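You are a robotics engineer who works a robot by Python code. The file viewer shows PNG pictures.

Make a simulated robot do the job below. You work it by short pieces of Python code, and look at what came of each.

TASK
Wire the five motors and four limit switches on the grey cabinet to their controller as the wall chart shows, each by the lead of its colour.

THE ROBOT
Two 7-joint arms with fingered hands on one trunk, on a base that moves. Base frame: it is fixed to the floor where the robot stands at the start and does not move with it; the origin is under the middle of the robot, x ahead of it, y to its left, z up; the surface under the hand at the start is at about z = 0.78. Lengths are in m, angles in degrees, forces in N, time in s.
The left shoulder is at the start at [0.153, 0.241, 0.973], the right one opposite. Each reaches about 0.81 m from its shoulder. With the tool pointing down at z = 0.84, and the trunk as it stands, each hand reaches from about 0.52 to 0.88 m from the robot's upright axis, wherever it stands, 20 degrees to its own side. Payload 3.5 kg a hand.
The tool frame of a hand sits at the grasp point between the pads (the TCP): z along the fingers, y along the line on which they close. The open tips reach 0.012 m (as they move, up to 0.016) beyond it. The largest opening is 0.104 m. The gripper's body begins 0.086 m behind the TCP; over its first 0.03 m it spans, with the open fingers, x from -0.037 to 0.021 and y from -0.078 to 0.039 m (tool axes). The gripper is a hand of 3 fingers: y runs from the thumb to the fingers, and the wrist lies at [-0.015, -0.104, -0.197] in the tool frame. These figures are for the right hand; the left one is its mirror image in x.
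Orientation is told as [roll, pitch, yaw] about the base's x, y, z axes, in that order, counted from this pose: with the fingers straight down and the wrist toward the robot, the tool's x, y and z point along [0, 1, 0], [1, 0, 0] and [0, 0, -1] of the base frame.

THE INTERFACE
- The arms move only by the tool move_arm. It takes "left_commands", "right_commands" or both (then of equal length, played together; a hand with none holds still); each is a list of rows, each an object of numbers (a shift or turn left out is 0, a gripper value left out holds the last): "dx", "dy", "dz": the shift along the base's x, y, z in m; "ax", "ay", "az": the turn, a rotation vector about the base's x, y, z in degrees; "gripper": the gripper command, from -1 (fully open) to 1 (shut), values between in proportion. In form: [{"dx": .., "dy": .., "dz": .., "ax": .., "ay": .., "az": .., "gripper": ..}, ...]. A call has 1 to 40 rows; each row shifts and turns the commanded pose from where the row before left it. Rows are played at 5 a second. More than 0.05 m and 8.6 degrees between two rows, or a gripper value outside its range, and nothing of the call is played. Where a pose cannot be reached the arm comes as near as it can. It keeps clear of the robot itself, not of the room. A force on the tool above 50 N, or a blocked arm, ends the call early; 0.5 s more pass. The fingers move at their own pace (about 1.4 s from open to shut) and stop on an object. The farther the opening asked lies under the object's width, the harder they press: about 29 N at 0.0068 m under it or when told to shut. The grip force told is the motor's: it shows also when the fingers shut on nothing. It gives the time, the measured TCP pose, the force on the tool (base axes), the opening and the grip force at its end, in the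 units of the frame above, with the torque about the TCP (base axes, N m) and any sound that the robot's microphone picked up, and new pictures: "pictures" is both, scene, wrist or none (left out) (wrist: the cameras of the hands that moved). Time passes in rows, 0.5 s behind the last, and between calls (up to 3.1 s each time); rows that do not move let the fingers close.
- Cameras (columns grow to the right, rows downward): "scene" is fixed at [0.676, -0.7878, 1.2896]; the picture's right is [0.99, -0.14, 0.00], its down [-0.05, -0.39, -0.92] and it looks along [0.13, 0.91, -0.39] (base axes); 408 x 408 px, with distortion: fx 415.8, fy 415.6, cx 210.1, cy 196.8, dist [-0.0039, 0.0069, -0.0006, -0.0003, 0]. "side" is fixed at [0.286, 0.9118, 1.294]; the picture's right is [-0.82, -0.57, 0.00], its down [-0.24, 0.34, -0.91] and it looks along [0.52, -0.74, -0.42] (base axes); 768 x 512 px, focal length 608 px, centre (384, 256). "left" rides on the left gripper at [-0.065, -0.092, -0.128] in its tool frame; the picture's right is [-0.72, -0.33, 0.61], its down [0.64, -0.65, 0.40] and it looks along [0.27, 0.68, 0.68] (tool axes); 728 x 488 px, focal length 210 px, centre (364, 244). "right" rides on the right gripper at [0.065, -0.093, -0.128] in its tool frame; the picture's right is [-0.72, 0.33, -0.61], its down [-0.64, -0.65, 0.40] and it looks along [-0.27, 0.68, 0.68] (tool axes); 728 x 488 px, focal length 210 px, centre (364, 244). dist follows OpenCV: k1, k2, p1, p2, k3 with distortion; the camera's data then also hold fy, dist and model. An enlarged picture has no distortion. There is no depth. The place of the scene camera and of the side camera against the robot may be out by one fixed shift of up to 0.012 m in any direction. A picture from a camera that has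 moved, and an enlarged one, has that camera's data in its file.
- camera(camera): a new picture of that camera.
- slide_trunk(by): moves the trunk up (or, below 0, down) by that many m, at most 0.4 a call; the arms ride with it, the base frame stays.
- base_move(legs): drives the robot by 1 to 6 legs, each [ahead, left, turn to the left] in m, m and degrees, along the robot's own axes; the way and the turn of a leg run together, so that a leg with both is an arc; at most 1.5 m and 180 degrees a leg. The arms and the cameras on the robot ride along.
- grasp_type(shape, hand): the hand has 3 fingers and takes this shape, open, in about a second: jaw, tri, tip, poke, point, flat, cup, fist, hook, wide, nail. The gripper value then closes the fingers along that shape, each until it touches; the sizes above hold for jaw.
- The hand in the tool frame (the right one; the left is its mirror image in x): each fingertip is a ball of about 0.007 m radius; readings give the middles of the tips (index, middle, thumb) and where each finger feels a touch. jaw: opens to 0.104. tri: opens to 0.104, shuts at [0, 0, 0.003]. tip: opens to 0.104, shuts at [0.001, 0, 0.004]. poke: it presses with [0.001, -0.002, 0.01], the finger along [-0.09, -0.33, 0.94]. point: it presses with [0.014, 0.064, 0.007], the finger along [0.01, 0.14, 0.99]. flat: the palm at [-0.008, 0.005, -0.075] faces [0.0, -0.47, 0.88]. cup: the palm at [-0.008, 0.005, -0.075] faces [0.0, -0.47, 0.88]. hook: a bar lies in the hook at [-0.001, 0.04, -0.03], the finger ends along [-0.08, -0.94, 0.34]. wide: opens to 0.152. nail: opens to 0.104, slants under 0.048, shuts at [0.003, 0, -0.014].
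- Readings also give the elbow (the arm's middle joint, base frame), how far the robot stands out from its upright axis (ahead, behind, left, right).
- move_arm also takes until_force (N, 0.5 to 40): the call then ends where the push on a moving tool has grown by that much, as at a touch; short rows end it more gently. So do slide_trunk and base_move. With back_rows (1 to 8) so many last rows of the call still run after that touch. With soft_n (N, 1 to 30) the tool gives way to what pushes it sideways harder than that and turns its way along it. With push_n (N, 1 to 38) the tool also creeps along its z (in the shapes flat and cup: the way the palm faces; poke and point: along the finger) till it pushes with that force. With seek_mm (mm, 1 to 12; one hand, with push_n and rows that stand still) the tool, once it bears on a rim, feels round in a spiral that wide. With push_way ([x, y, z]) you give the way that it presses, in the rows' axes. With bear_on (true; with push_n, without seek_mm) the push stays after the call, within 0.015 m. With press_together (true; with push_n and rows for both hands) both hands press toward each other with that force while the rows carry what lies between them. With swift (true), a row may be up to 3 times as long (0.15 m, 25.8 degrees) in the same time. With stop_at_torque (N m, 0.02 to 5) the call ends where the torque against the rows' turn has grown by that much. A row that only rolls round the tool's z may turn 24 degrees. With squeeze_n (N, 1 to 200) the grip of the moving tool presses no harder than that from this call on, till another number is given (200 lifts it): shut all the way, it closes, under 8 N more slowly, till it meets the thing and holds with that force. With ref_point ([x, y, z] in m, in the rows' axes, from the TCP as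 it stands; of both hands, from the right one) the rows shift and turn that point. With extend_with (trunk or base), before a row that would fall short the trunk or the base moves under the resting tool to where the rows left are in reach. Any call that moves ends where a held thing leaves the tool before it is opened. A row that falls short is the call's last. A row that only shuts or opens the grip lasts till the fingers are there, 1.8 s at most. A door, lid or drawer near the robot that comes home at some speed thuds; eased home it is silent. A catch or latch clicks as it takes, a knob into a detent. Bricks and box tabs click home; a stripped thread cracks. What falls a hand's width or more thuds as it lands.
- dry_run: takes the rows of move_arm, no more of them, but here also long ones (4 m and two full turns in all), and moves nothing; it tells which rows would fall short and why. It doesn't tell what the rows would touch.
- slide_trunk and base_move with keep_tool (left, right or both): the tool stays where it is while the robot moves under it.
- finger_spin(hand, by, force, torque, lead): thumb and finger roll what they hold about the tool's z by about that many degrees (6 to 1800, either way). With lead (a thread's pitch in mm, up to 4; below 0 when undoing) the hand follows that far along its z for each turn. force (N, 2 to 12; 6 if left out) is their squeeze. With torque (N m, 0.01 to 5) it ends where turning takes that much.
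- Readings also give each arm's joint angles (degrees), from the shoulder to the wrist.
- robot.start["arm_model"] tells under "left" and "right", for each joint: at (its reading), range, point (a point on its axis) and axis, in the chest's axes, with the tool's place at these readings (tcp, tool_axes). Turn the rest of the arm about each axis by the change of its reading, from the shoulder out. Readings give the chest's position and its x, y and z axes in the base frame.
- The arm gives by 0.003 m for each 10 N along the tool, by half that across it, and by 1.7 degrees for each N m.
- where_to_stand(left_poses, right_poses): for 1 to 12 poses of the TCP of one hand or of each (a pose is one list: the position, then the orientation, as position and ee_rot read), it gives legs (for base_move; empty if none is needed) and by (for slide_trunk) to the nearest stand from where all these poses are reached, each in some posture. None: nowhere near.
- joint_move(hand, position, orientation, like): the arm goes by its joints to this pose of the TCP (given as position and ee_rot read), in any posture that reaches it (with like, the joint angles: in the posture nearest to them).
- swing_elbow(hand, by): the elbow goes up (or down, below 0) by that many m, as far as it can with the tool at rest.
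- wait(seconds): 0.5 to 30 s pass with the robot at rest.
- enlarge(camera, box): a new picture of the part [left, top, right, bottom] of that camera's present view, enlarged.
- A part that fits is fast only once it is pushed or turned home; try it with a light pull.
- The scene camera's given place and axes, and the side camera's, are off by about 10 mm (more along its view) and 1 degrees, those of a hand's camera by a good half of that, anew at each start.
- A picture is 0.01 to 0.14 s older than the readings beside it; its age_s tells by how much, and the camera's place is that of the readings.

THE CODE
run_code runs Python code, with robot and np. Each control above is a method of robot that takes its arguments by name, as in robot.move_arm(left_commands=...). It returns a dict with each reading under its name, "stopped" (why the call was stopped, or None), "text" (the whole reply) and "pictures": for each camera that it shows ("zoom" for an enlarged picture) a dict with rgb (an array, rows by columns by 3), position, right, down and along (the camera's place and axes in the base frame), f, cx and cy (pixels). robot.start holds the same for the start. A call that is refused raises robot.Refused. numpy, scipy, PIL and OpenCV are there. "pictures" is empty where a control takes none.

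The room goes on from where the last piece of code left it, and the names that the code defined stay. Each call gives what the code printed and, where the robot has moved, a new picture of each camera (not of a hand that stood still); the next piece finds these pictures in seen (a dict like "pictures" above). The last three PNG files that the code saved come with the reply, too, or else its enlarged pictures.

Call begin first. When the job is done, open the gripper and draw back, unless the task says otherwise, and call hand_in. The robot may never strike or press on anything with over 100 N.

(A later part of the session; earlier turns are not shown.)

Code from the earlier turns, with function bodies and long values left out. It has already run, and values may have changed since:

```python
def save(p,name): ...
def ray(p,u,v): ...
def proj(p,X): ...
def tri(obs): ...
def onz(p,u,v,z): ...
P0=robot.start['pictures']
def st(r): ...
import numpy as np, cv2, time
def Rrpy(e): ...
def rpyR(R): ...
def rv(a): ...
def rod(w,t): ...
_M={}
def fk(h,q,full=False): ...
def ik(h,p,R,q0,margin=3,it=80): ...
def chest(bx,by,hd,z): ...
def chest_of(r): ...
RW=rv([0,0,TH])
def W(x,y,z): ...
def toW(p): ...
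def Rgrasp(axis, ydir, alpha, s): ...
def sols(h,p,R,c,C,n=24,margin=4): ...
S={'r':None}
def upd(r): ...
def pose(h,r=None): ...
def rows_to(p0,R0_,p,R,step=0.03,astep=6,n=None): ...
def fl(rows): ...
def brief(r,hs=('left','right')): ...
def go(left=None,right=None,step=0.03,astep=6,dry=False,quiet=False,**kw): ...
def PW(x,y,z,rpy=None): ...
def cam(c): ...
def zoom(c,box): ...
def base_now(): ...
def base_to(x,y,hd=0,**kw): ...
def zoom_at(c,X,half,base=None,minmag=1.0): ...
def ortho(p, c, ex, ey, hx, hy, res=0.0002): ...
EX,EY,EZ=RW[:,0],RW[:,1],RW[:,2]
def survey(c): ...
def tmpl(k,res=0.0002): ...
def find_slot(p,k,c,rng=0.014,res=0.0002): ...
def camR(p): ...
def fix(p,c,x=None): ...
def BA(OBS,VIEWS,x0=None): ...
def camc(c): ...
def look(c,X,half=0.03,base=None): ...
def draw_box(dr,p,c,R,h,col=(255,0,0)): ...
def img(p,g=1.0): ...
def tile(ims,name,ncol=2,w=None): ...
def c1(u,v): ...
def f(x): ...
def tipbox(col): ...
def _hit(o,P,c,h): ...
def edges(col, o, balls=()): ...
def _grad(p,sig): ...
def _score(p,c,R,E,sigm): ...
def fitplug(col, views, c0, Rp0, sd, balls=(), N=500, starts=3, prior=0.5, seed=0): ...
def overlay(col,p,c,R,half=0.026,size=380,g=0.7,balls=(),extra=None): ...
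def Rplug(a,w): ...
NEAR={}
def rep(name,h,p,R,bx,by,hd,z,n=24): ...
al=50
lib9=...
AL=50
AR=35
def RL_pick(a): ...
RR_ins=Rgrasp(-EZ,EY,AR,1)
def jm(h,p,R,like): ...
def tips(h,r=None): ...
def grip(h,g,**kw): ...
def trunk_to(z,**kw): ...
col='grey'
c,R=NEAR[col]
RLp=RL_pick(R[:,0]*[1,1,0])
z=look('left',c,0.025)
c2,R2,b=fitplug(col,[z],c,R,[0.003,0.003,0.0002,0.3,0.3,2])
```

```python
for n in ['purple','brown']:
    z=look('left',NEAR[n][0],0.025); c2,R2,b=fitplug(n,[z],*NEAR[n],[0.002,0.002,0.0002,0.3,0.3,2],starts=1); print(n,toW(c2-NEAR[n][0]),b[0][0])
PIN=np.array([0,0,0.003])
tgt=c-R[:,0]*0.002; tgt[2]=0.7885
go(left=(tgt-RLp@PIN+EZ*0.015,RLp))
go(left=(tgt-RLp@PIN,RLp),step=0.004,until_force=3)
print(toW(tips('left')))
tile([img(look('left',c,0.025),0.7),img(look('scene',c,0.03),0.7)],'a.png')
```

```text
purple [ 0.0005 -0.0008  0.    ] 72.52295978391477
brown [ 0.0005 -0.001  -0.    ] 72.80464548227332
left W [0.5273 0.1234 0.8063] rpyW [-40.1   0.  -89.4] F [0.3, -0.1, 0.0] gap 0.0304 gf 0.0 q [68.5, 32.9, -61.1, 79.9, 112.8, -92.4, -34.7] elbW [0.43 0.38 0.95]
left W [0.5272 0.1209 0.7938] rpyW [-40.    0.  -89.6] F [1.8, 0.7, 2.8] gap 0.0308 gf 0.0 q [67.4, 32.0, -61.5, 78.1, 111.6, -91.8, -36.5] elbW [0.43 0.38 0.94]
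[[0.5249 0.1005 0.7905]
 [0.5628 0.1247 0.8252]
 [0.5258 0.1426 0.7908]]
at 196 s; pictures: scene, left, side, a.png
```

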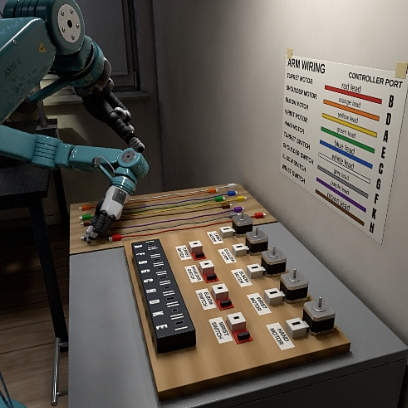

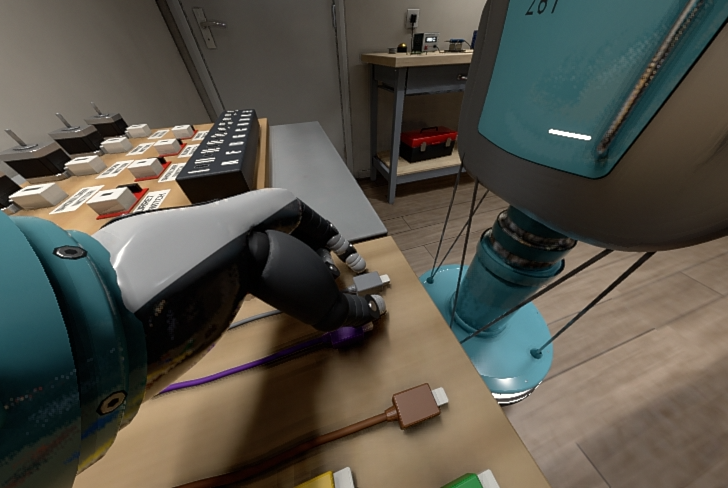

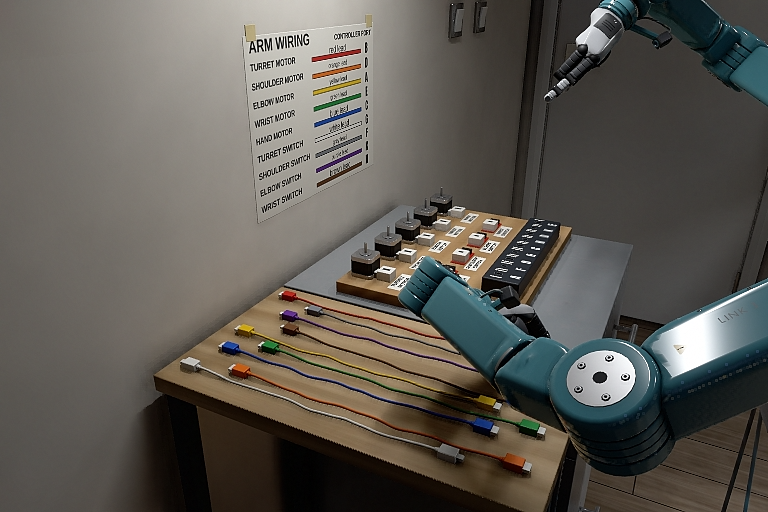

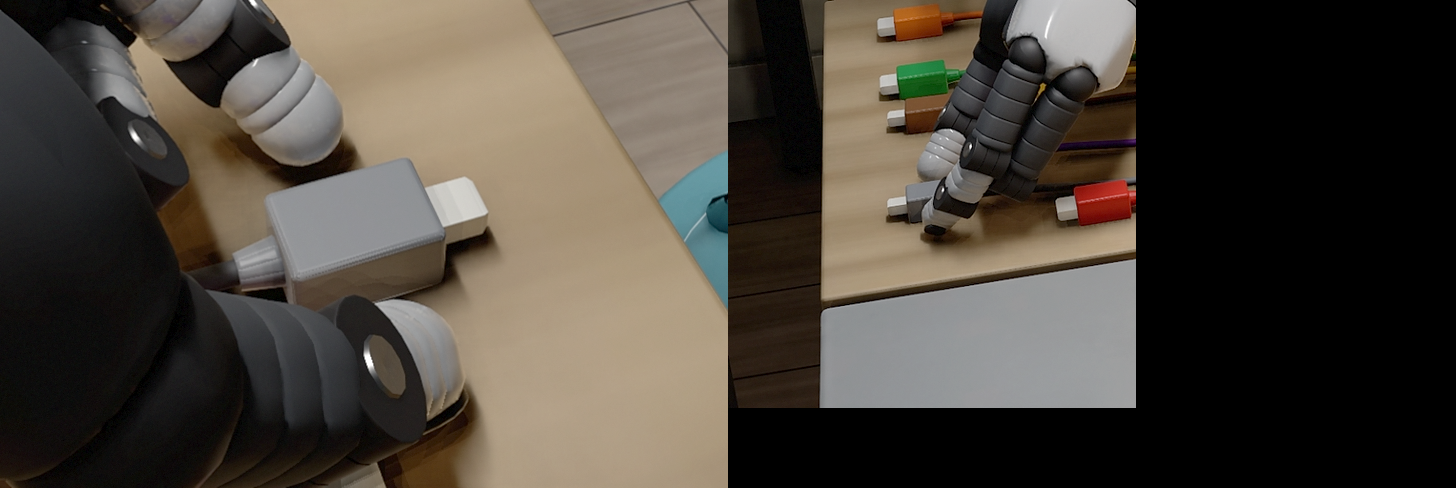

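```python
print(S['r']['text'])
r=upd(robot.wait(seconds=0.5)); print({k:v for k,v in r.items() if k.startswith('left')})
tile([img(look('left',NEAR['purple'][0],0.025),0.5),img(look('right',c,0.03),0.7)],'a.png')
```

```text
time_s: 196.4
left_position: [0.5035, 0.1975, 0.7938]
left_ee_rot: [-40.0, 0.0, -81.1]
left_contact_force: [1.8, 0.7, 2.8]
left_torque: [0.07, 0.0, 0.02]
left_finger_gap: 0.0308
left_grasp_force: 0.0
left_shape: tip
left_fingertips: [[0.0003, 0.0204, 0.0041], [0.0071, -0.0035, -0.047], [0.001, -0.0217, 0.0031]]
left_touch: [-, -, [0.0053, -0.0232, 0.0117]]
left_joint angles: [67.4, 32.0, -61.5, 78.1, 111.6, -91.8, -36.5]
left_elbow: [0.3719, 0.436, 0.9416]
right_position: [0.6492, -0.1068, 1.1194]
right_ee_rot: [-34.9, -0.1, 98.6]
right_contact_force: [-0.3, -0.2, -0.6]
right_torque: [-0.02, 0.0, -0.01]
right_finger_gap: 0.0988
right_grasp_force: 0.1
right_shape: tip
right_fingertips: [[-0.0003, 0.0583, 0.0022], [-0.0093, -0.0044, -0.0472], [-0.0004, -0.0602, 0.0024]]
right_joint angles: [124.4, 61.8, -76.5, 110.3, 110.3, -66.6, -46.9]
right_elbow: [0.4322, -0.4328, 1.1607]
left joints allow a turn about the tool's z of: [50.0, -200.0]
trunk travel left (down, up): [-0.191, 0.564]
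robot x, y, heading: [0.1021, 0.0127, 8.9]
stands out: [0.621, 0.24, 0.456, 0.563]
chest position: [0.1845, 0.0274, 1.098]
chest axes: [[0.9614, 0.1499, -0.2306], [-0.1541, 0.9881, 0.0], [0.2279, 0.0355, 0.973]]
{'left_position': [0.5036, 0.1974, 0.7936], 'left_ee_rot': [-40.0, 0.1, -81.1], 'left_contact_force': [0.5, -0.3, 3.0], 'left_mean force': [0.74, -0.03, 2.26], 'left_torque': [0.09, 0.02, -0.02], 'left_finger_gap': 0.0308, 'left_grasp_force': 0.2, 'left_shape': 'tip', 'left_fingertips': [[0.0003, 0.0204, 0.0041], [0.0071, -0.0035, -0.047], [0.001, -0.0217, 0.0031]], 'left_touch': [None, None, [0.0055, -0.0235, 0.0116]], 'left_joint angles': [67.5, 31.9, -61.6, 78.0, 111.6, -91.9, -36.4], 'left_elbow': [0.3685, 0.437, 0.9457]}
at 197 s; pictures: scene, side, a.png
```

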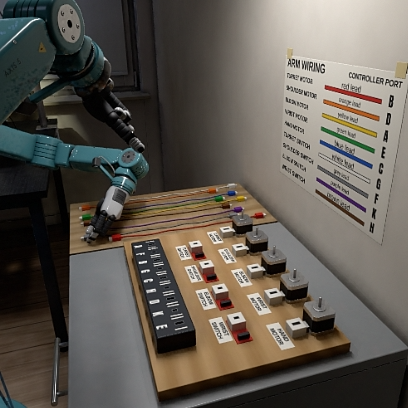

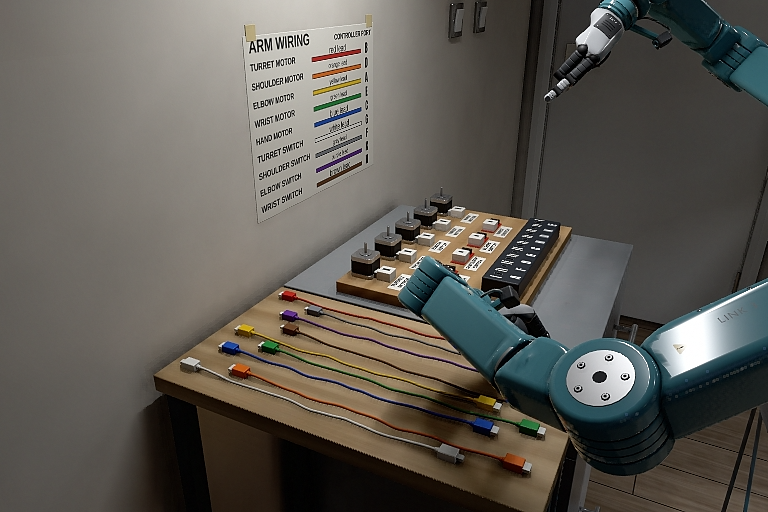

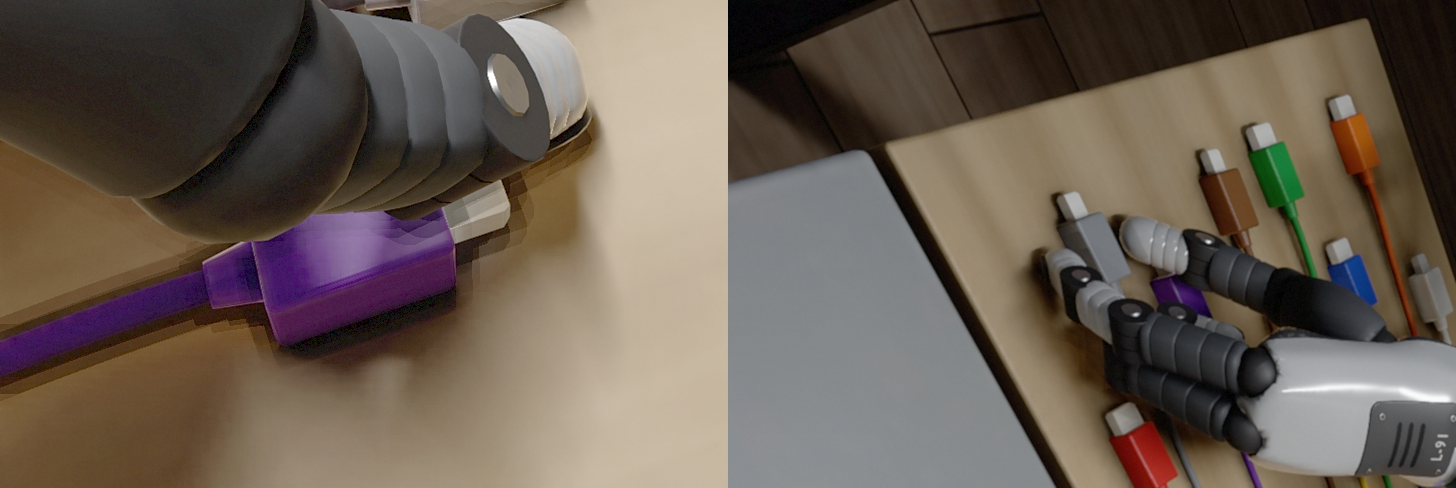

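```python
r=grip('left',0.55)
r=upd(robot.move_arm(left_commands=[{}]*4,push_n=4,push_way=[0,0,-1.])); brief(r,['left']); print(r['left_touch'],toW(tips('left')))
r=grip('left',1,squeeze_n=10); print(toW(tips('left')))
zl=look('left',c,0.025); zr=look('right',c,0.02); zs=look('scene',c,0.02)
tile([overlay(col,p,c,R,size=500,half=0.03) for p in (zl,zr,zs)],'a.png',3)
```

```text
left tips [[-0.0005, 0.0195, 0.006], [0.0097, -0.0044, -0.0476], [-0.001, -0.0222, 0.004]] gap 0.0185 gf 0.0 F [-0.2, -0.3, 4.9] {'left_touch': [[0.005, 0.0206, 0.0114], None, [0.006, -0.0235, 0.0117]]}
left W [0.5269 0.1221 0.7901] rpyW [-40.1   0.  -89.5] F [-0.7, 0.3, 3.1] gap 0.0187 gf 2.2 q [67.3, 32.0, -61.6, 78.0, 111.5, -91.8, -36.6] elbW [0.43 0.38 0.95]
[[-0.001, 0.0071, 0.0018], None, [-0.0007, -0.0071, 0.0019]] [[0.5246 0.111  0.7891]
 [0.5668 0.1264 0.8246]
 [0.5259 0.1349 0.7901]]
left tips [[-0.001, 0.011, 0.0029], [0.0087, -0.0033, -0.0582], [-0.0015, -0.0147, 0.0021]] gap 0.0185 gf 10.1 F [1.0, 0.7, 2.6] {'left_touch': [[-0.0016, 0.0057, 0.0034], None, [0.0008, -0.0114, 0.0048]]}
[[0.5247 0.1113 0.7886]
 [0.5713 0.1258 0.8292]
 [0.5247 0.137  0.7896]]
at 200 s; pictures: scene, left, side, a.png
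```

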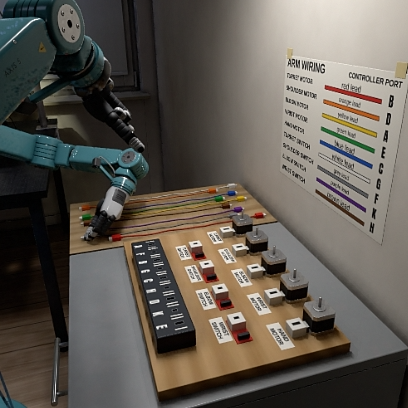

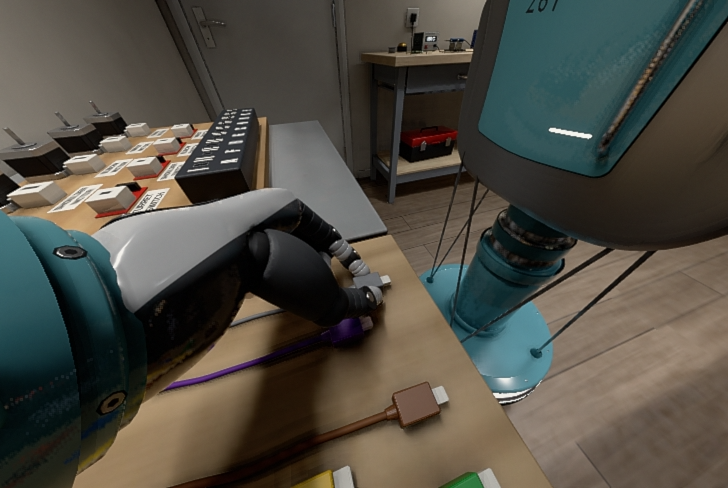

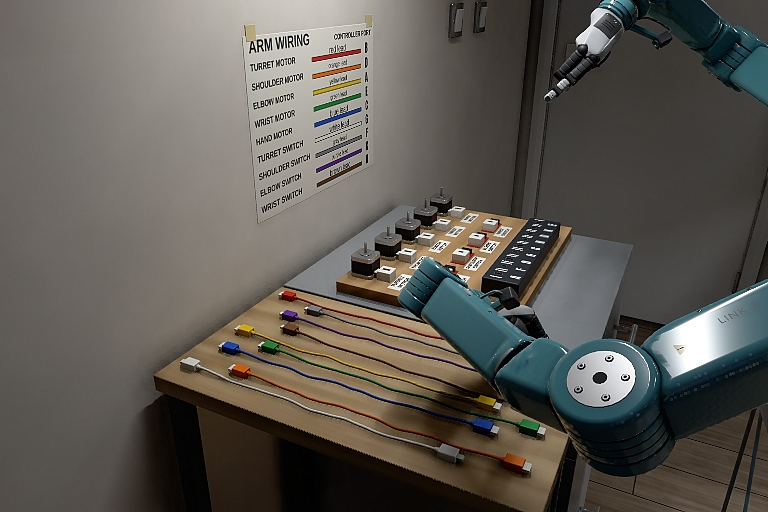

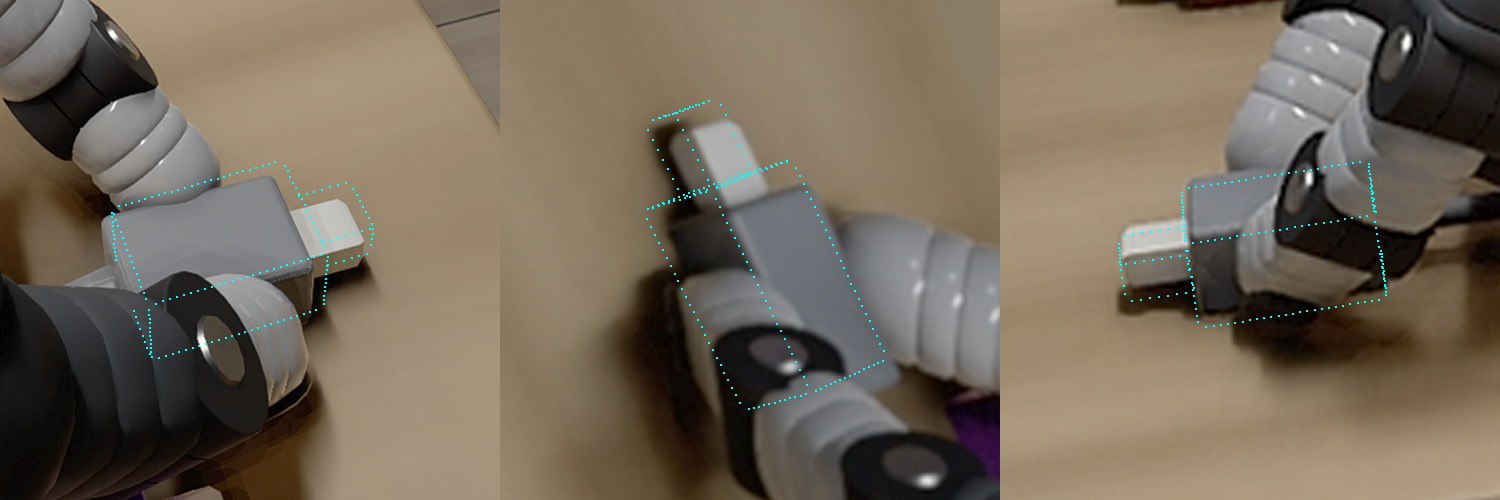

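```python
lib10=r'''
INH={}
def plug_now(h):
    p,R=pose(h); cc,Rc=INH[h]; return p+R@cc,R@Rc
def balls_of(hs=('left','right')):
    B=[]
    for h in hs:
        p,R=pose(h); t=tips(h)
        for k,sg,rad in((0,1,0.007),(2,-1,0.0085)):
            d=R@np.array([0,sg*0.66,-0.75])
            B+=[(t[k]+d*s,rad+0.1*s) for s in(0,0.006,0.012,0.018,0.024)]
    return B
def measure(h,col,cams,sd=(0.0015,0.0015,0.0015,4,4,4),show='a.png',starts=2,half=0.026):
    c0,Rp=plug_now(h); vs=[look(cn,c0+Rp[:,0]*0.004,0.028) for cn in cams]; vs=[v for v in vs if v is not None]
    B=balls_of([h]); c,R,b=fitplug(col,vs,c0,Rp,sd,B,starts=starts)
    p,Rt=pose(h); INH[h]=((c-p)@Rt,Rt.T@R); a=INH[h][1][:,0]
    print('fit',[round(float(x[0]),1) for x in b],'d',np.round(b[0][1]*[1e3,1e3,1e3,1,1,1],1),'alt',np.round(b[-1][1]*[1e3,1e3,1e3,1,1,1],1),'inhand mm',np.round(INH[h][0]*1e3,1),'alpha',round(np.degrees(np.arctan2(a[0],a[2])),1),'ay',round(np.degrees(np.arcsin(a[1])),1))
    ims=[overlay(col,v,c,R,half=half,balls=B) for v in vs]
    if show: tile(ims,show,4)
    S['views']=vs
    return ims
def set_inhand(h,c,R):
    p,Rt=pose(h); INH[h]=((c-p)@Rt,Rt.T@R)
'''
open('lib10.py','w').write(lib10); exec(lib10)
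set_inhand('left',c+EY*0.002,R)
p,_=pose('left')
go(left=(p+EZ*0.035+EX*0.004,None),step=0.008)
i1=measure('left',col,['left','right','scene'],show=None)
grip('left',1,squeeze_n=22)
i2=measure('left',col,['left','right','scene'],show=None)
tile(i1+i2,'a.png',3)
```

```text
left W [0.5304 0.1205 0.8263] rpyW [-40.    0.  -89.6] F [-0.5, -1.0, -0.2] gap 0.0133 gf 4.4 q [70.0, 32.5, -59.8, 80.7, 113.3, -93.8, -32.2] elbW [0.43 0.38 0.96]
fit [91.9, 91.9] d [-0.5  0.9 -2.1  0.8 -1.6 -3.3] alt [-0.5  0.9 -2.1  0.8 -1.6 -3.4] inhand mm [ 1.1 -0.4  7.3] alpha -51.5 ay -3.1
left tips [[-0.0008, 0.0109, 0.0036], [0.0089, -0.0033, -0.0571], [0.0001, -0.014, 0.0031]] gap 0.012 gf 10.0 F [1.2, 0.6, -0.3] {'left_touch': [[-0.0014, 0.007, 0.0032], None, [-0.002, -0.0088, 0.0031]]}
fit [88.1, 84.5] d [-0.1 -0.  -0.1  0.7  0.4 -0.1] alt [ 0.   0.3  0.2  0.9  1.4 -2. ] inhand mm [ 1.2 -0.5  7.3] alpha -51.1 ay -3.2
at 202 s; pictures: scene, left, side, a.png
```

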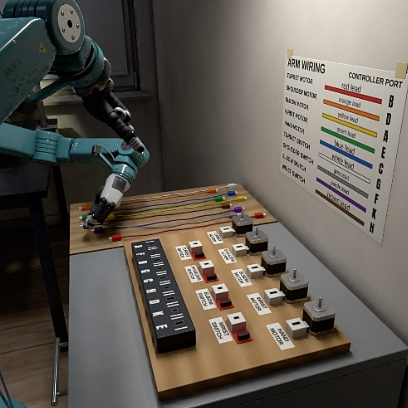

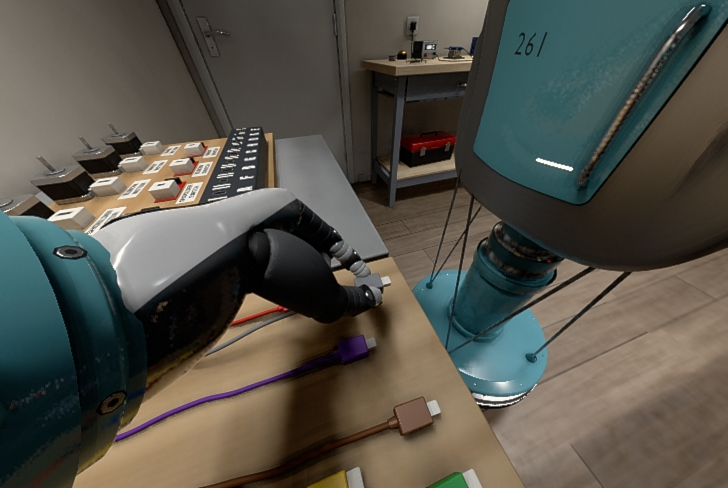

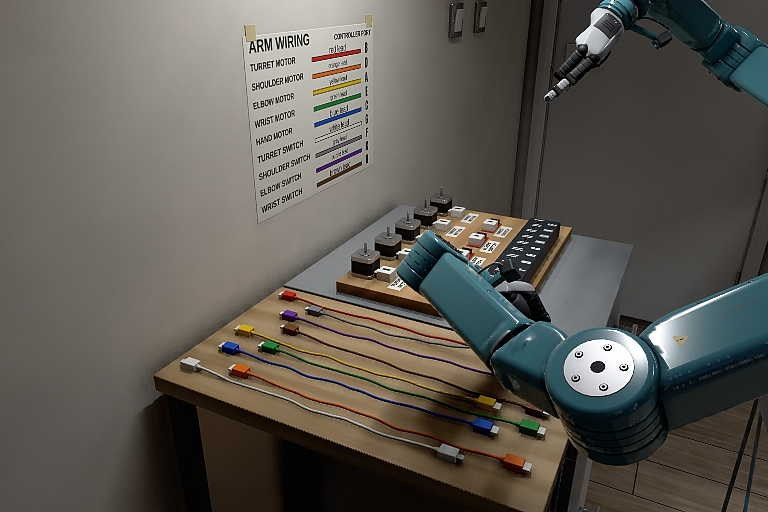

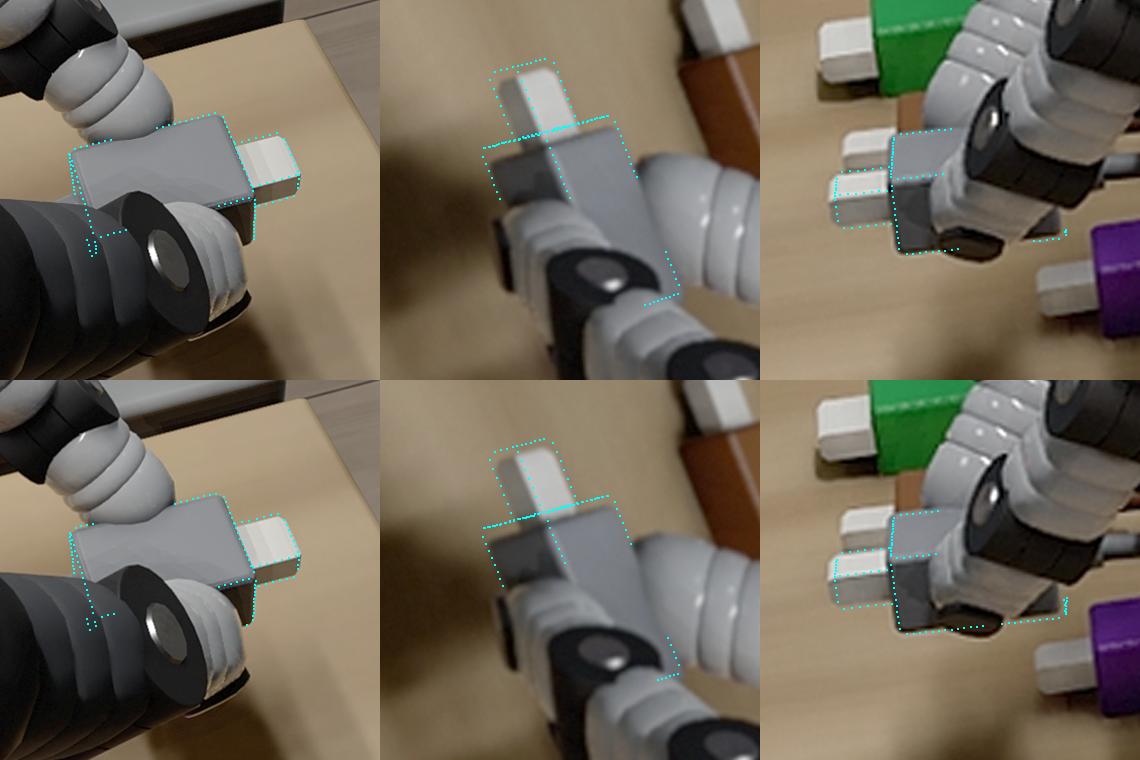

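```python
r=upd(robot.move_arm(left_commands=[{'gripper':1}]*8,squeeze_n=22)); print(r['left_grasp_force'],r['left_fingertips'],r['left_finger_gap'],r['left_touch'])
go(left=(W(0.56,0.12,0.95),None),step=0.012)
go(left=PW(0.60,0.12,1.05,[-40,0,-45]),step=0.012,astep=4)
```

```text
9.8 [[-0.0008, 0.0109, 0.0036], [0.0094, -0.0025, -0.0572], [0.0001, -0.014, 0.0031]] 0.0115 [[-0.0002, 0.0055, 0.0031], None, [-0.0011, -0.0086, 0.0038]]
left W [0.5603 0.1209 0.9502] rpyW [-40.    0.  -89.5] F [0.5, -0.8, 0.2] gap 0.0115 gf 10.1 q [83.8, 29.4, -56.1, 75.8, 120.7, -102.8, -22.9] elbW [0.47 0.37 1.01]
left W [0.6003 0.1188 1.0505] rpyW [-39.9   0.  -44.8] F [0.5, -0.1, -0.3] gap 0.0121 gf 9.9 q [89.5, 45.3, -50.6, 95.2, 114.0, -77.9, 18.5] elbW [0.43 0.44 1.06]
at 210 s; pictures: scene, left, side
```

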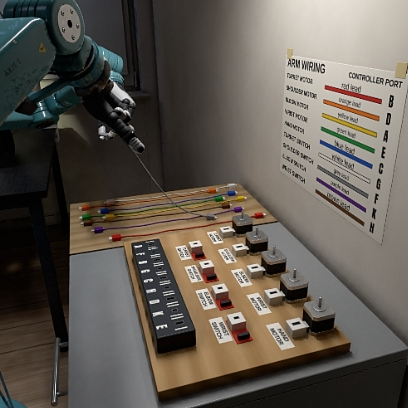

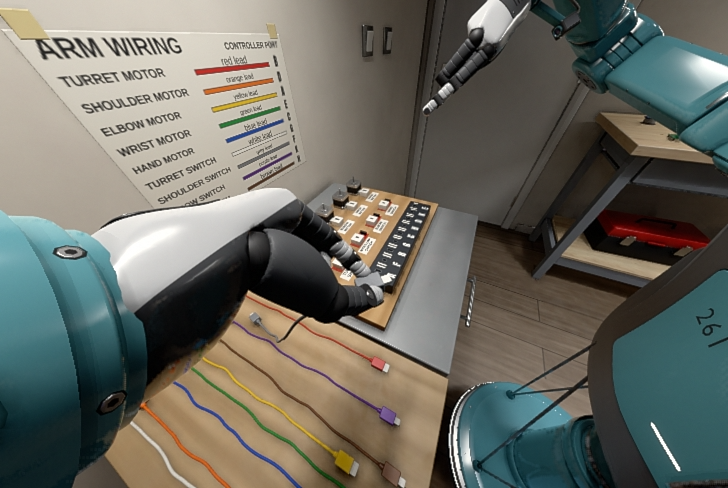

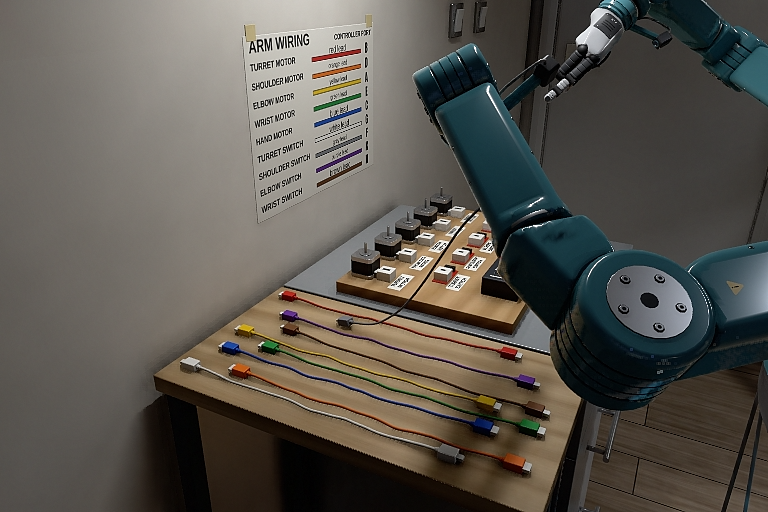

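```python
go(left=PW(0.68,0.12,1.16,[-65,0,-15]),step=0.01,astep=3)
go(left=PW(0.68,0.12,1.24,[-80,0,0]),step=0.008,astep=3)
go(left=PW(0.68,0.12,1.31,[-80,0,0]),step=0.008,astep=3)
ims=[]
for i in range(3):
    upd(robot.wait(seconds=0.7)); ims.append(img(look('side',W(0.68,0.13,0.95),0.07),0.7))
ims.append(img(look('scene',W(0.68,0.13,0.95),0.07),0.7))
tile(ims,'a.png')
```

```text
left W [0.6805 0.1207 1.1584] rpyW [-65.1  -0.3 -15.1] F [0.4, -0.3, -1.0] gap 0.0121 gf 9.6 q [93.9, 46.6, -48.0, 89.6, 112.0, -60.2, 48.0] elbW [0.43 0.45 1.07]
left W [0.6801 0.1185 1.2389] rpyW [-80.1   0.   -0.6] F [0.7, 0.4, -0.9] gap 0.0121 gf 9.6 q [97.5, 51.8, -49.2, 100.5, 100.3, -44.4, 78.4] elbW [0.41 0.46 1.09]
left W [0.6798 0.1214 1.3113] rpyW [-80.1   0.1   0.4] F [-0.1, -0.4, -0.4] gap 0.0121 gf 9.9 q [107.6, 46.4, -47.9, 91.7, 100.4, -53.1, 80.9] elbW [0.42 0.44 1.13]
at 223 s; pictures: scene, left, side, a.png
```

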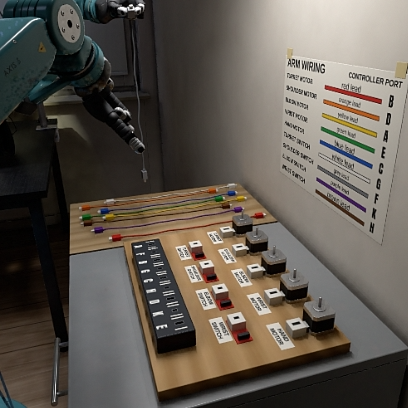

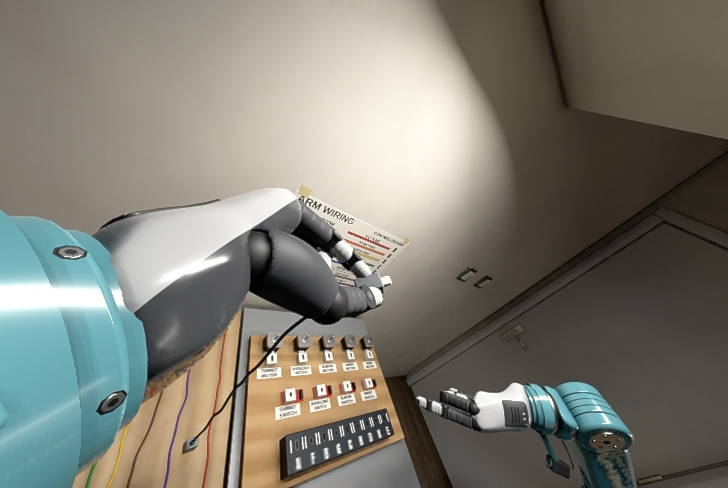

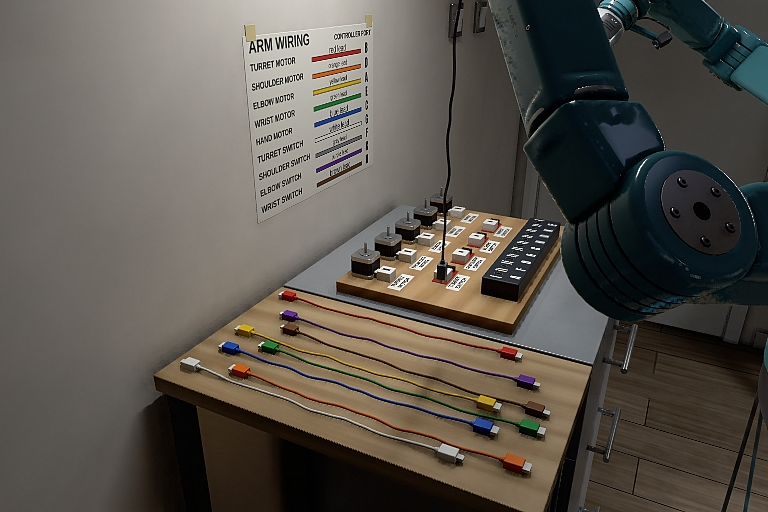

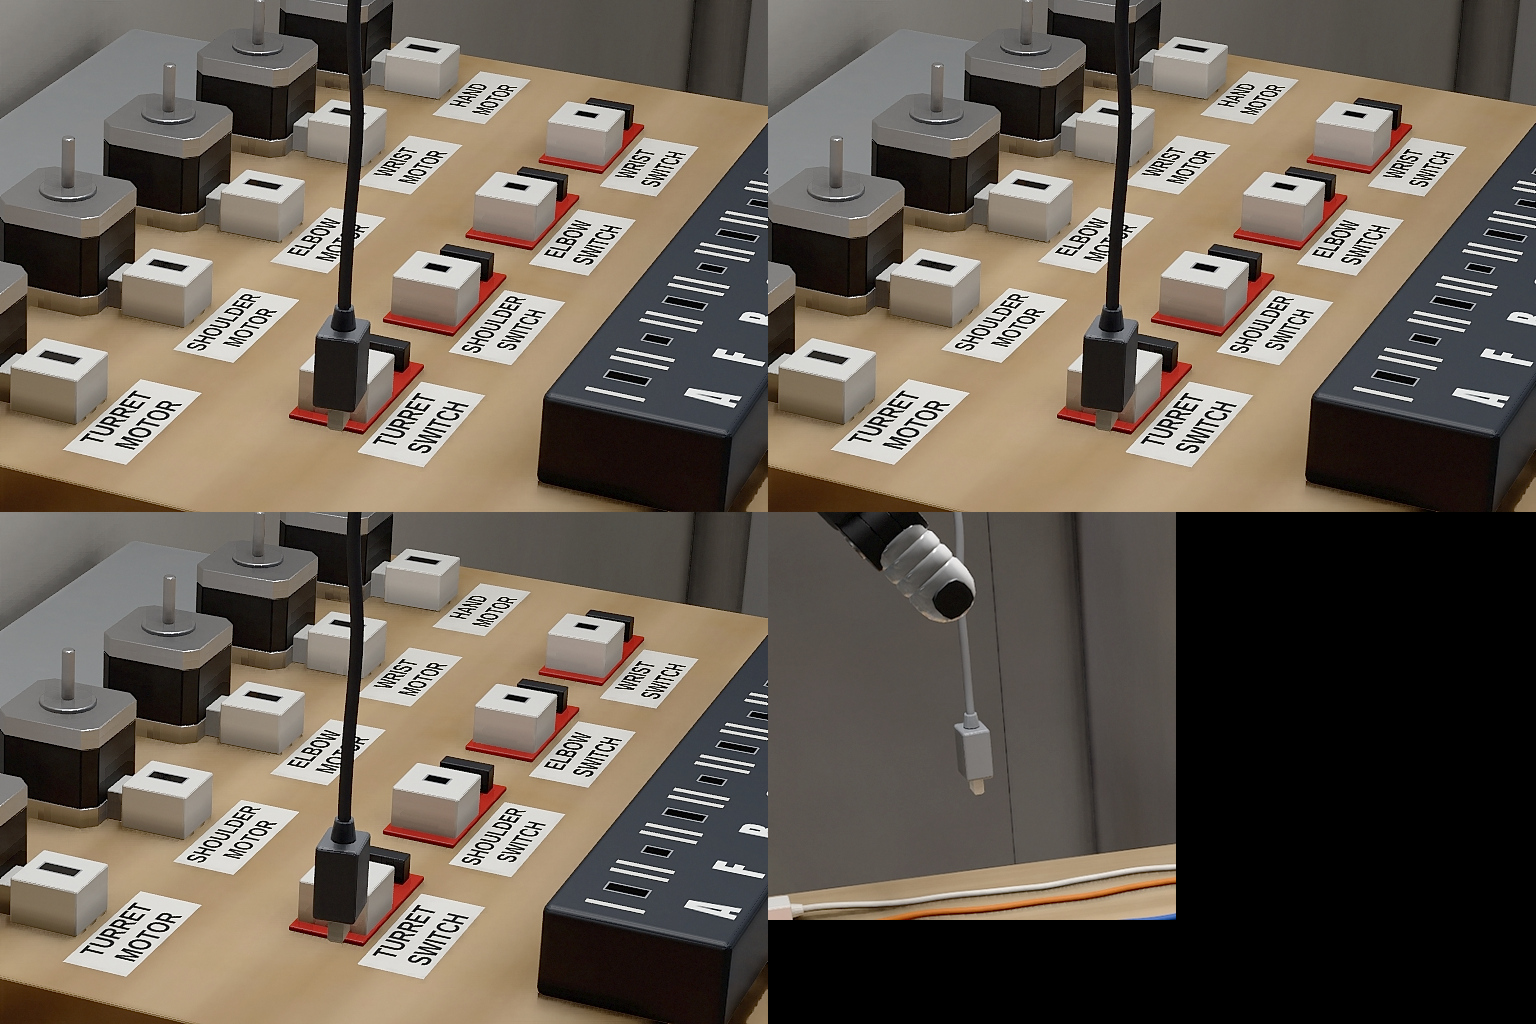

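```python
zs=look('side',W(0.68,0.13,0.95),0.07); zc=look('scene',W(0.68,0.13,0.95),0.07)
c0,e=tri([(zs,342,366),(zc,207,239)]); print(toW(c0),e)
vs=[look(cn,c0,0.025) for cn in ('side','scene','right')]
res=[]
for tw in (-60,0,60):
    c,R,b=fitplug(col,vs,c0,Rplug(-EZ,rv([0,0,tw])@EX),[0.001,0.001,0.001,20,5,5],starts=1,prior=0.2); res.append((b[0][0],c,R)); print(tw,b[0])
_,c,R=max(res,key=lambda r:r[0]); print(toW(c),RW.T@R)
tile([overlay(col,v,c,R) for v in vs],'a.png',3)
```

```text
[0.6824 0.1523 0.9253] [array([-1.3, -0.9]), array([-0.8,  0.6])]
-60 (np.float64(141.41833072687385), array([-0.0005,  0.0005,  0.0003, 21.5225,  0.3784, -1.1947]))
0 (np.float64(98.2665577733015), array([  0.0004,   0.0004,   0.0014, -18.7552,   2.1258,  -0.597 ]))
60 (np.float64(141.08167422036996), array([ -0.0004,  -0.0005,   0.0002, -38.2717,   0.2143,   1.5039]))
[0.6823 0.1518 0.9258] [[-0.0006  0.1474 -0.9891]
 [ 0.0217 -0.9888 -0.1474]
 [-0.9998 -0.0216 -0.0026]]
at 223 s; pictures: a.png
```

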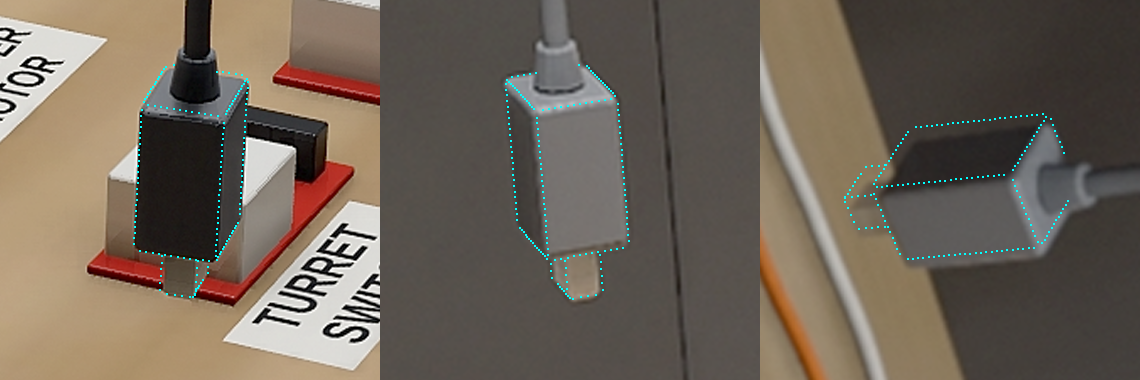

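```python
lib11=r'''
HANG={}
def twist(R): 
    w=R[:,1]; return (np.degrees(np.arctan2(w@EY,w@EX))+90)%180-90
def fit_hang(col,c0,tws=(-60,0,60),cams=('side','scene'),sp=0.002,st=20,show='a.png',a=None,B=()):
    vs=[look(cn,c0,0.025+sp*2) for cn in cams]; vs=[v for v in vs if v is not None]; res=[]
    for tw in tws:
        c,R,b=fitplug(col,vs,c0,Rplug(-EZ if a is None else a,rv([0,0,tw])@EX),[sp,sp,sp,st,4,4],B,starts=1,prior=0.2); res.append((b[0][0],c,R))
    _,c,R=max(res,key=lambda r:r[0]); HANG['c'],HANG['R']=c,R
    print('hang',toW(c),'twist',round(twist(R),1),'axis',np.round(toW(R[:,0]),3),[(round(float(r[0])),round(twist(r[2]))) for r in res])
    ims=[overlay(col,v,c,R,balls=B) for v in vs]
    if show: tile(ims,show,4)
    return ims
'''
open('lib11.py','w').write(lib11); exec(lib11)
upd(robot.wait(seconds=8)); i1=fit_hang(col,c,(-80,),show=None)
# turn about the vertical through the hanging line
def yaw_about(h,c,deg,**kw):
    p,R=pose(h); n=int(np.ceil(abs(deg)/2.5)); ref=np.array([c[0],c[1],p[2]])-p
    r=upd(robot.move_arm(**{h+'_commands':[{'az':deg/n}]*n},ref_point=[float(x) for x in ref],**kw)); brief(r,[h])
yaw_about('left',c,30); upd(robot.wait(seconds=4)); i2=fit_hang(col,c,(-80,-50),sp=0.003,show=None)
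tile(i1+i2,'a.png',4)
```

```text
hang [0.6792 0.1526 0.9261] twist -82.1 axis [ 0.005 -0.008 -1.   ] [(124, -82)]
left W [0.6966 0.1238 1.3101] rpyW [-79.8   0.3  30.5] F [0.8, 1.1, -0.4] gap 0.0116 gf 10.1 q [118.2, 47.2, -59.3, 108.9, 58.8, -64.0, 129.3] elbW [0.42 0.45 1.16]
hang [0.6799 0.151  0.9259] twist -82.1 axis [ 0.001  0.049 -0.999] [(124, -82), (124, -82)]
at 238 s; pictures: scene, left, side, a.png
```

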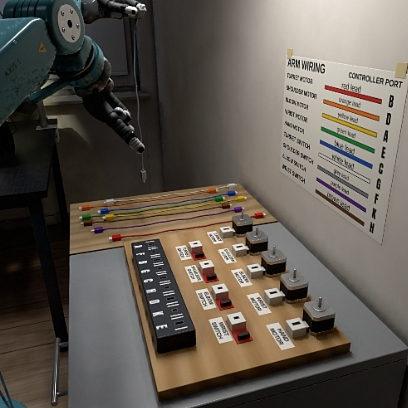

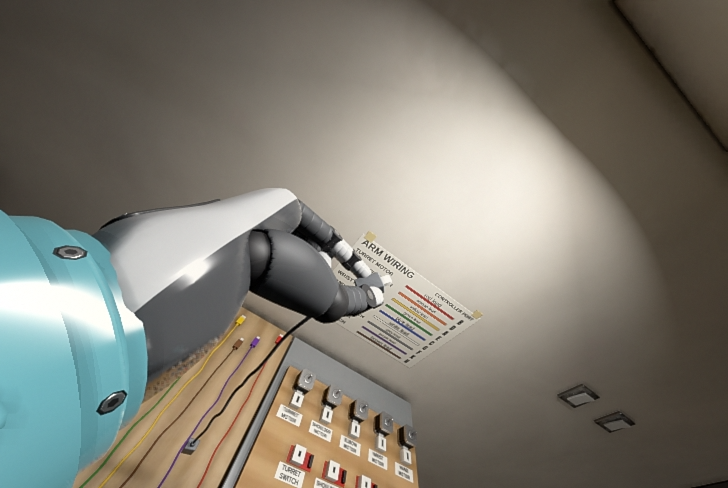

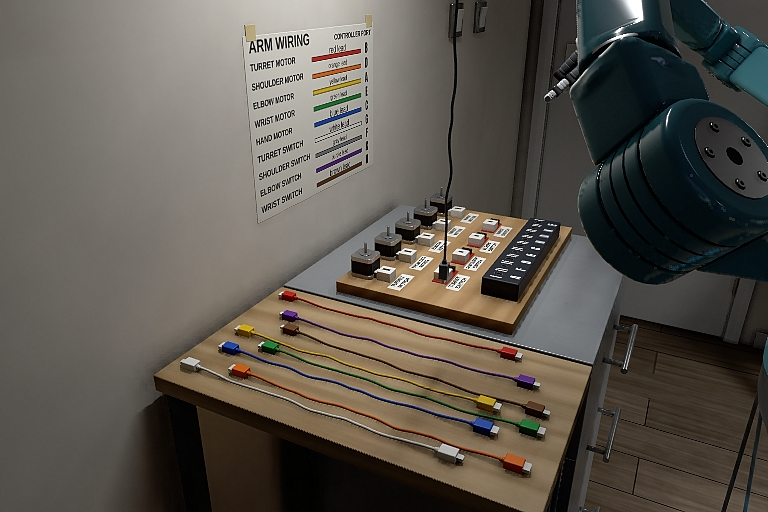

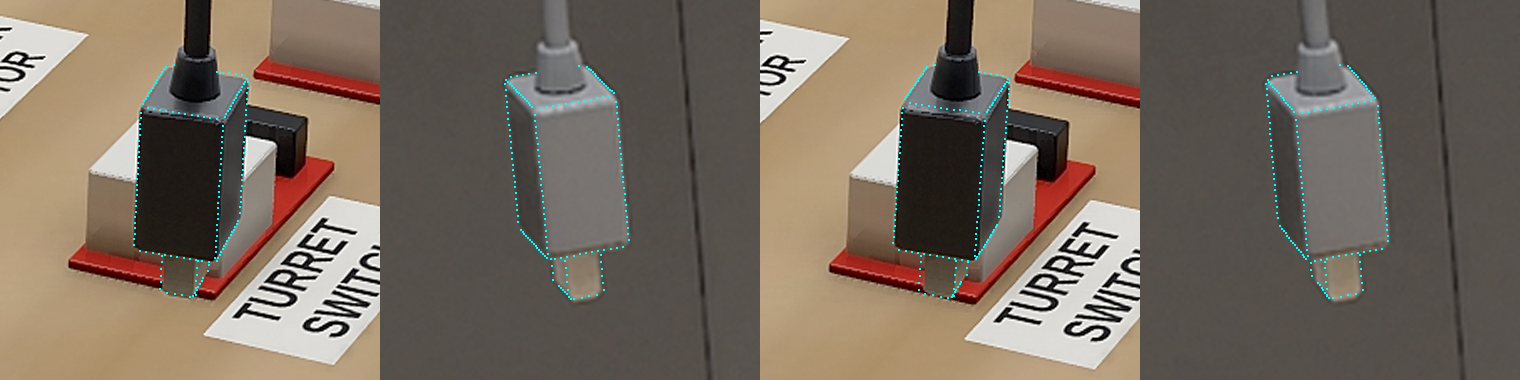

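```python
yaw_about('left',c,-30)
def Rtake(psi,al=35): return rv([0,0,psi])@Rgrasp([0,0,-1],[0,1,0],al,1)
def rep2(name,h,p,R,bx,by,hd,z,seeds):
    c,C=chest(bx,by,hd,z); best=None; rng=_M[h][5]
    for q0 in seeds:
      for d in (-30,0,30):
        q0_=np.array(q0,float); q0_[2]+=d; q0_[0]-=d*0.6
        q,e=ik(h,C.T@(np.array(p)-c),C.T@R,q0_,2)
        if e<1e-3:
            m=min((q-rng[:,0]).min(),(rng[:,1]-q).min())
            if best is None or m>best[0]: best=(m,q,fk(h,q,True)[2][3]@C.T+c)
    print(name,np.round(p,2),z,None if best is None else (int(best[0]),np.round(best[1]).astype(int).tolist(),np.round(best[2],2)))
for z,zp in ((1.1,0.93),(1.2,0.98),(1.2,1.03),(1.3,1.03)):
  for x,y in ((0.68,0.0),(0.68,-0.1),(0.68,-0.2),(0.6,-0.1)):
    rep2('take','right',[x,y,zp],Rtake(-82),0.1,0,0,z,[[110,15,-110,90,60,-95,70]])
for z,zp in ((1.1,1.32),(1.2,1.42),(1.3,1.42)):
  for x,y in ((0.68,-0.1),(0.68,-0.2),(0.6,-0.2)):
    rep2('hang','left',[x,y,zp],Rrpy([-80,0,0]),0.1,0,0,z,[[107,46,-48,91,100,-53,81]])
```

```text
left W [0.6796 0.1206 1.31  ] rpyW [-80.    0.2   0.5] F [-0.2, -0.1, 0.1] gap 0.0117 gf 10.2 q [109.1, 46.9, -49.6, 91.8, 101.3, -52.5, 81.2] elbW [0.42 0.45 1.13]
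take [0.68 0.   0.93] 1.1 (16, [116, -6, -104, 78, 60, -97, 63], array([ 0.49, -0.18,  1.15]))
take [ 0.68 -0.1   0.93] 1.1 (27, [129, 8, -120, 97, 68, -84, 71], array([ 0.48, -0.26,  1.21]))
take [ 0.68 -0.2   0.93] 1.1 (24, [121, 30, -111, 109, 54, -90, 62], array([ 0.46, -0.37,  1.17]))
take [ 0.6  -0.1   0.93] 1.1 (23, [132, 9, -117, 115, 70, -92, 84], array([ 0.47, -0.26,  1.23]))
take [0.68 0.   0.98] 1.2 (15, [96, -8, -98, 67, 44, -95, 56], array([ 0.46, -0.17,  1.19]))
take [ 0.68 -0.1   0.98] 1.2 (27, [108, 9, -112, 87, 54, -87, 64], array([ 0.46, -0.26,  1.24]))
take [ 0.68 -0.2   0.98] 1.2 (31, [110, 26, -115, 99, 50, -83, 62], array([ 0.44, -0.35,  1.25]))
take [ 0.6  -0.1   0.98] 1.2 (24, [120, 6, -123, 107, 64, -86, 84], array([ 0.45, -0.25,  1.3 ]))
take [0.68 0.   1.03] 1.2 (15, [102, -7, -95, 68, 48, -98, 53], array([ 0.46, -0.18,  1.22]))
take [ 0.68 -0.1   1.03] 1.2 (25, [122, 6, -121, 88, 68, -80, 65], array([ 0.45, -0.25,  1.31]))
take [ 0.68 -0.2   1.03] 1.2 (29, [115, 27, -112, 100, 54, -85, 58], array([ 0.44, -0.35,  1.27]))
take [ 0.6  -0.1   1.03] 1.2 (27, [126, 8, -119, 108, 69, -87, 79], array([ 0.44, -0.26,  1.33]))
take [0.68 0.   1.03] 1.3 (11, [87, -11, -101, 55, 41, -87, 54], array([ 0.43, -0.15,  1.26]))
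take [ 0.68 -0.1   1.03] 1.3 (28, [98, 6, -116, 78, 51, -80, 64], array([ 0.44, -0.24,  1.31]))
take [ 0.68 -0.2   1.03] 1.3 (29, [88, 26, -100, 90, 35, -85, 53], array([ 0.42, -0.35,  1.26]))
take [ 0.6  -0.1   1.03] 1.3 (24, [101, 9, -117, 99, 51, -91, 77], array([ 0.44, -0.26,  1.32]))
hang [ 0.68 -0.1   1.32] 1.1 (41, [119, 18, -63, 84, 74, -45, 109], array([0.48, 0.31, 1.19]))
hang [ 0.68 -0.2   1.32] 1.1 (27, [132, 4, -83, 69, 78, -31, 119], array([0.46, 0.24, 1.24]))
hang [ 0.6  -0.2   1.32] 1.1 (29, [125, 6, -67, 89, 58, -50, 133], array([0.48, 0.25, 1.22]))
hang [ 0.68 -0.1   1.42] 1.2 (41, [122, 18, -80, 74, 91, -32, 101], array([0.43, 0.31, 1.32]))
hang [ 0.68 -0.2   1.42] 1.2 (23, [124, 0, -81, 58, 87, -30, 104], array([0.43, 0.21, 1.33]))
hang [ 0.6  -0.2   1.42] 1.2 (31, [130, 8, -85, 82, 69, -34, 135], array([0.42, 0.25, 1.36]))
hang [ 0.68 -0.1   1.42] 1.3 (44, [110, 21, -87, 81, 78, -21, 110], array([0.42, 0.32, 1.38]))
hang [ 0.68 -0.2   1.42] 1.3 (26, [112, 4, -91, 66, 71, -19, 120], array([0.43, 0.23, 1.39]))
hang [ 0.6  -0.2   1.42] 1.3 (30, [101, 8, -71, 90, 45, -41, 132], array([0.44, 0.25, 1.34]))
at 241 s; pictures: scene, left, side
```

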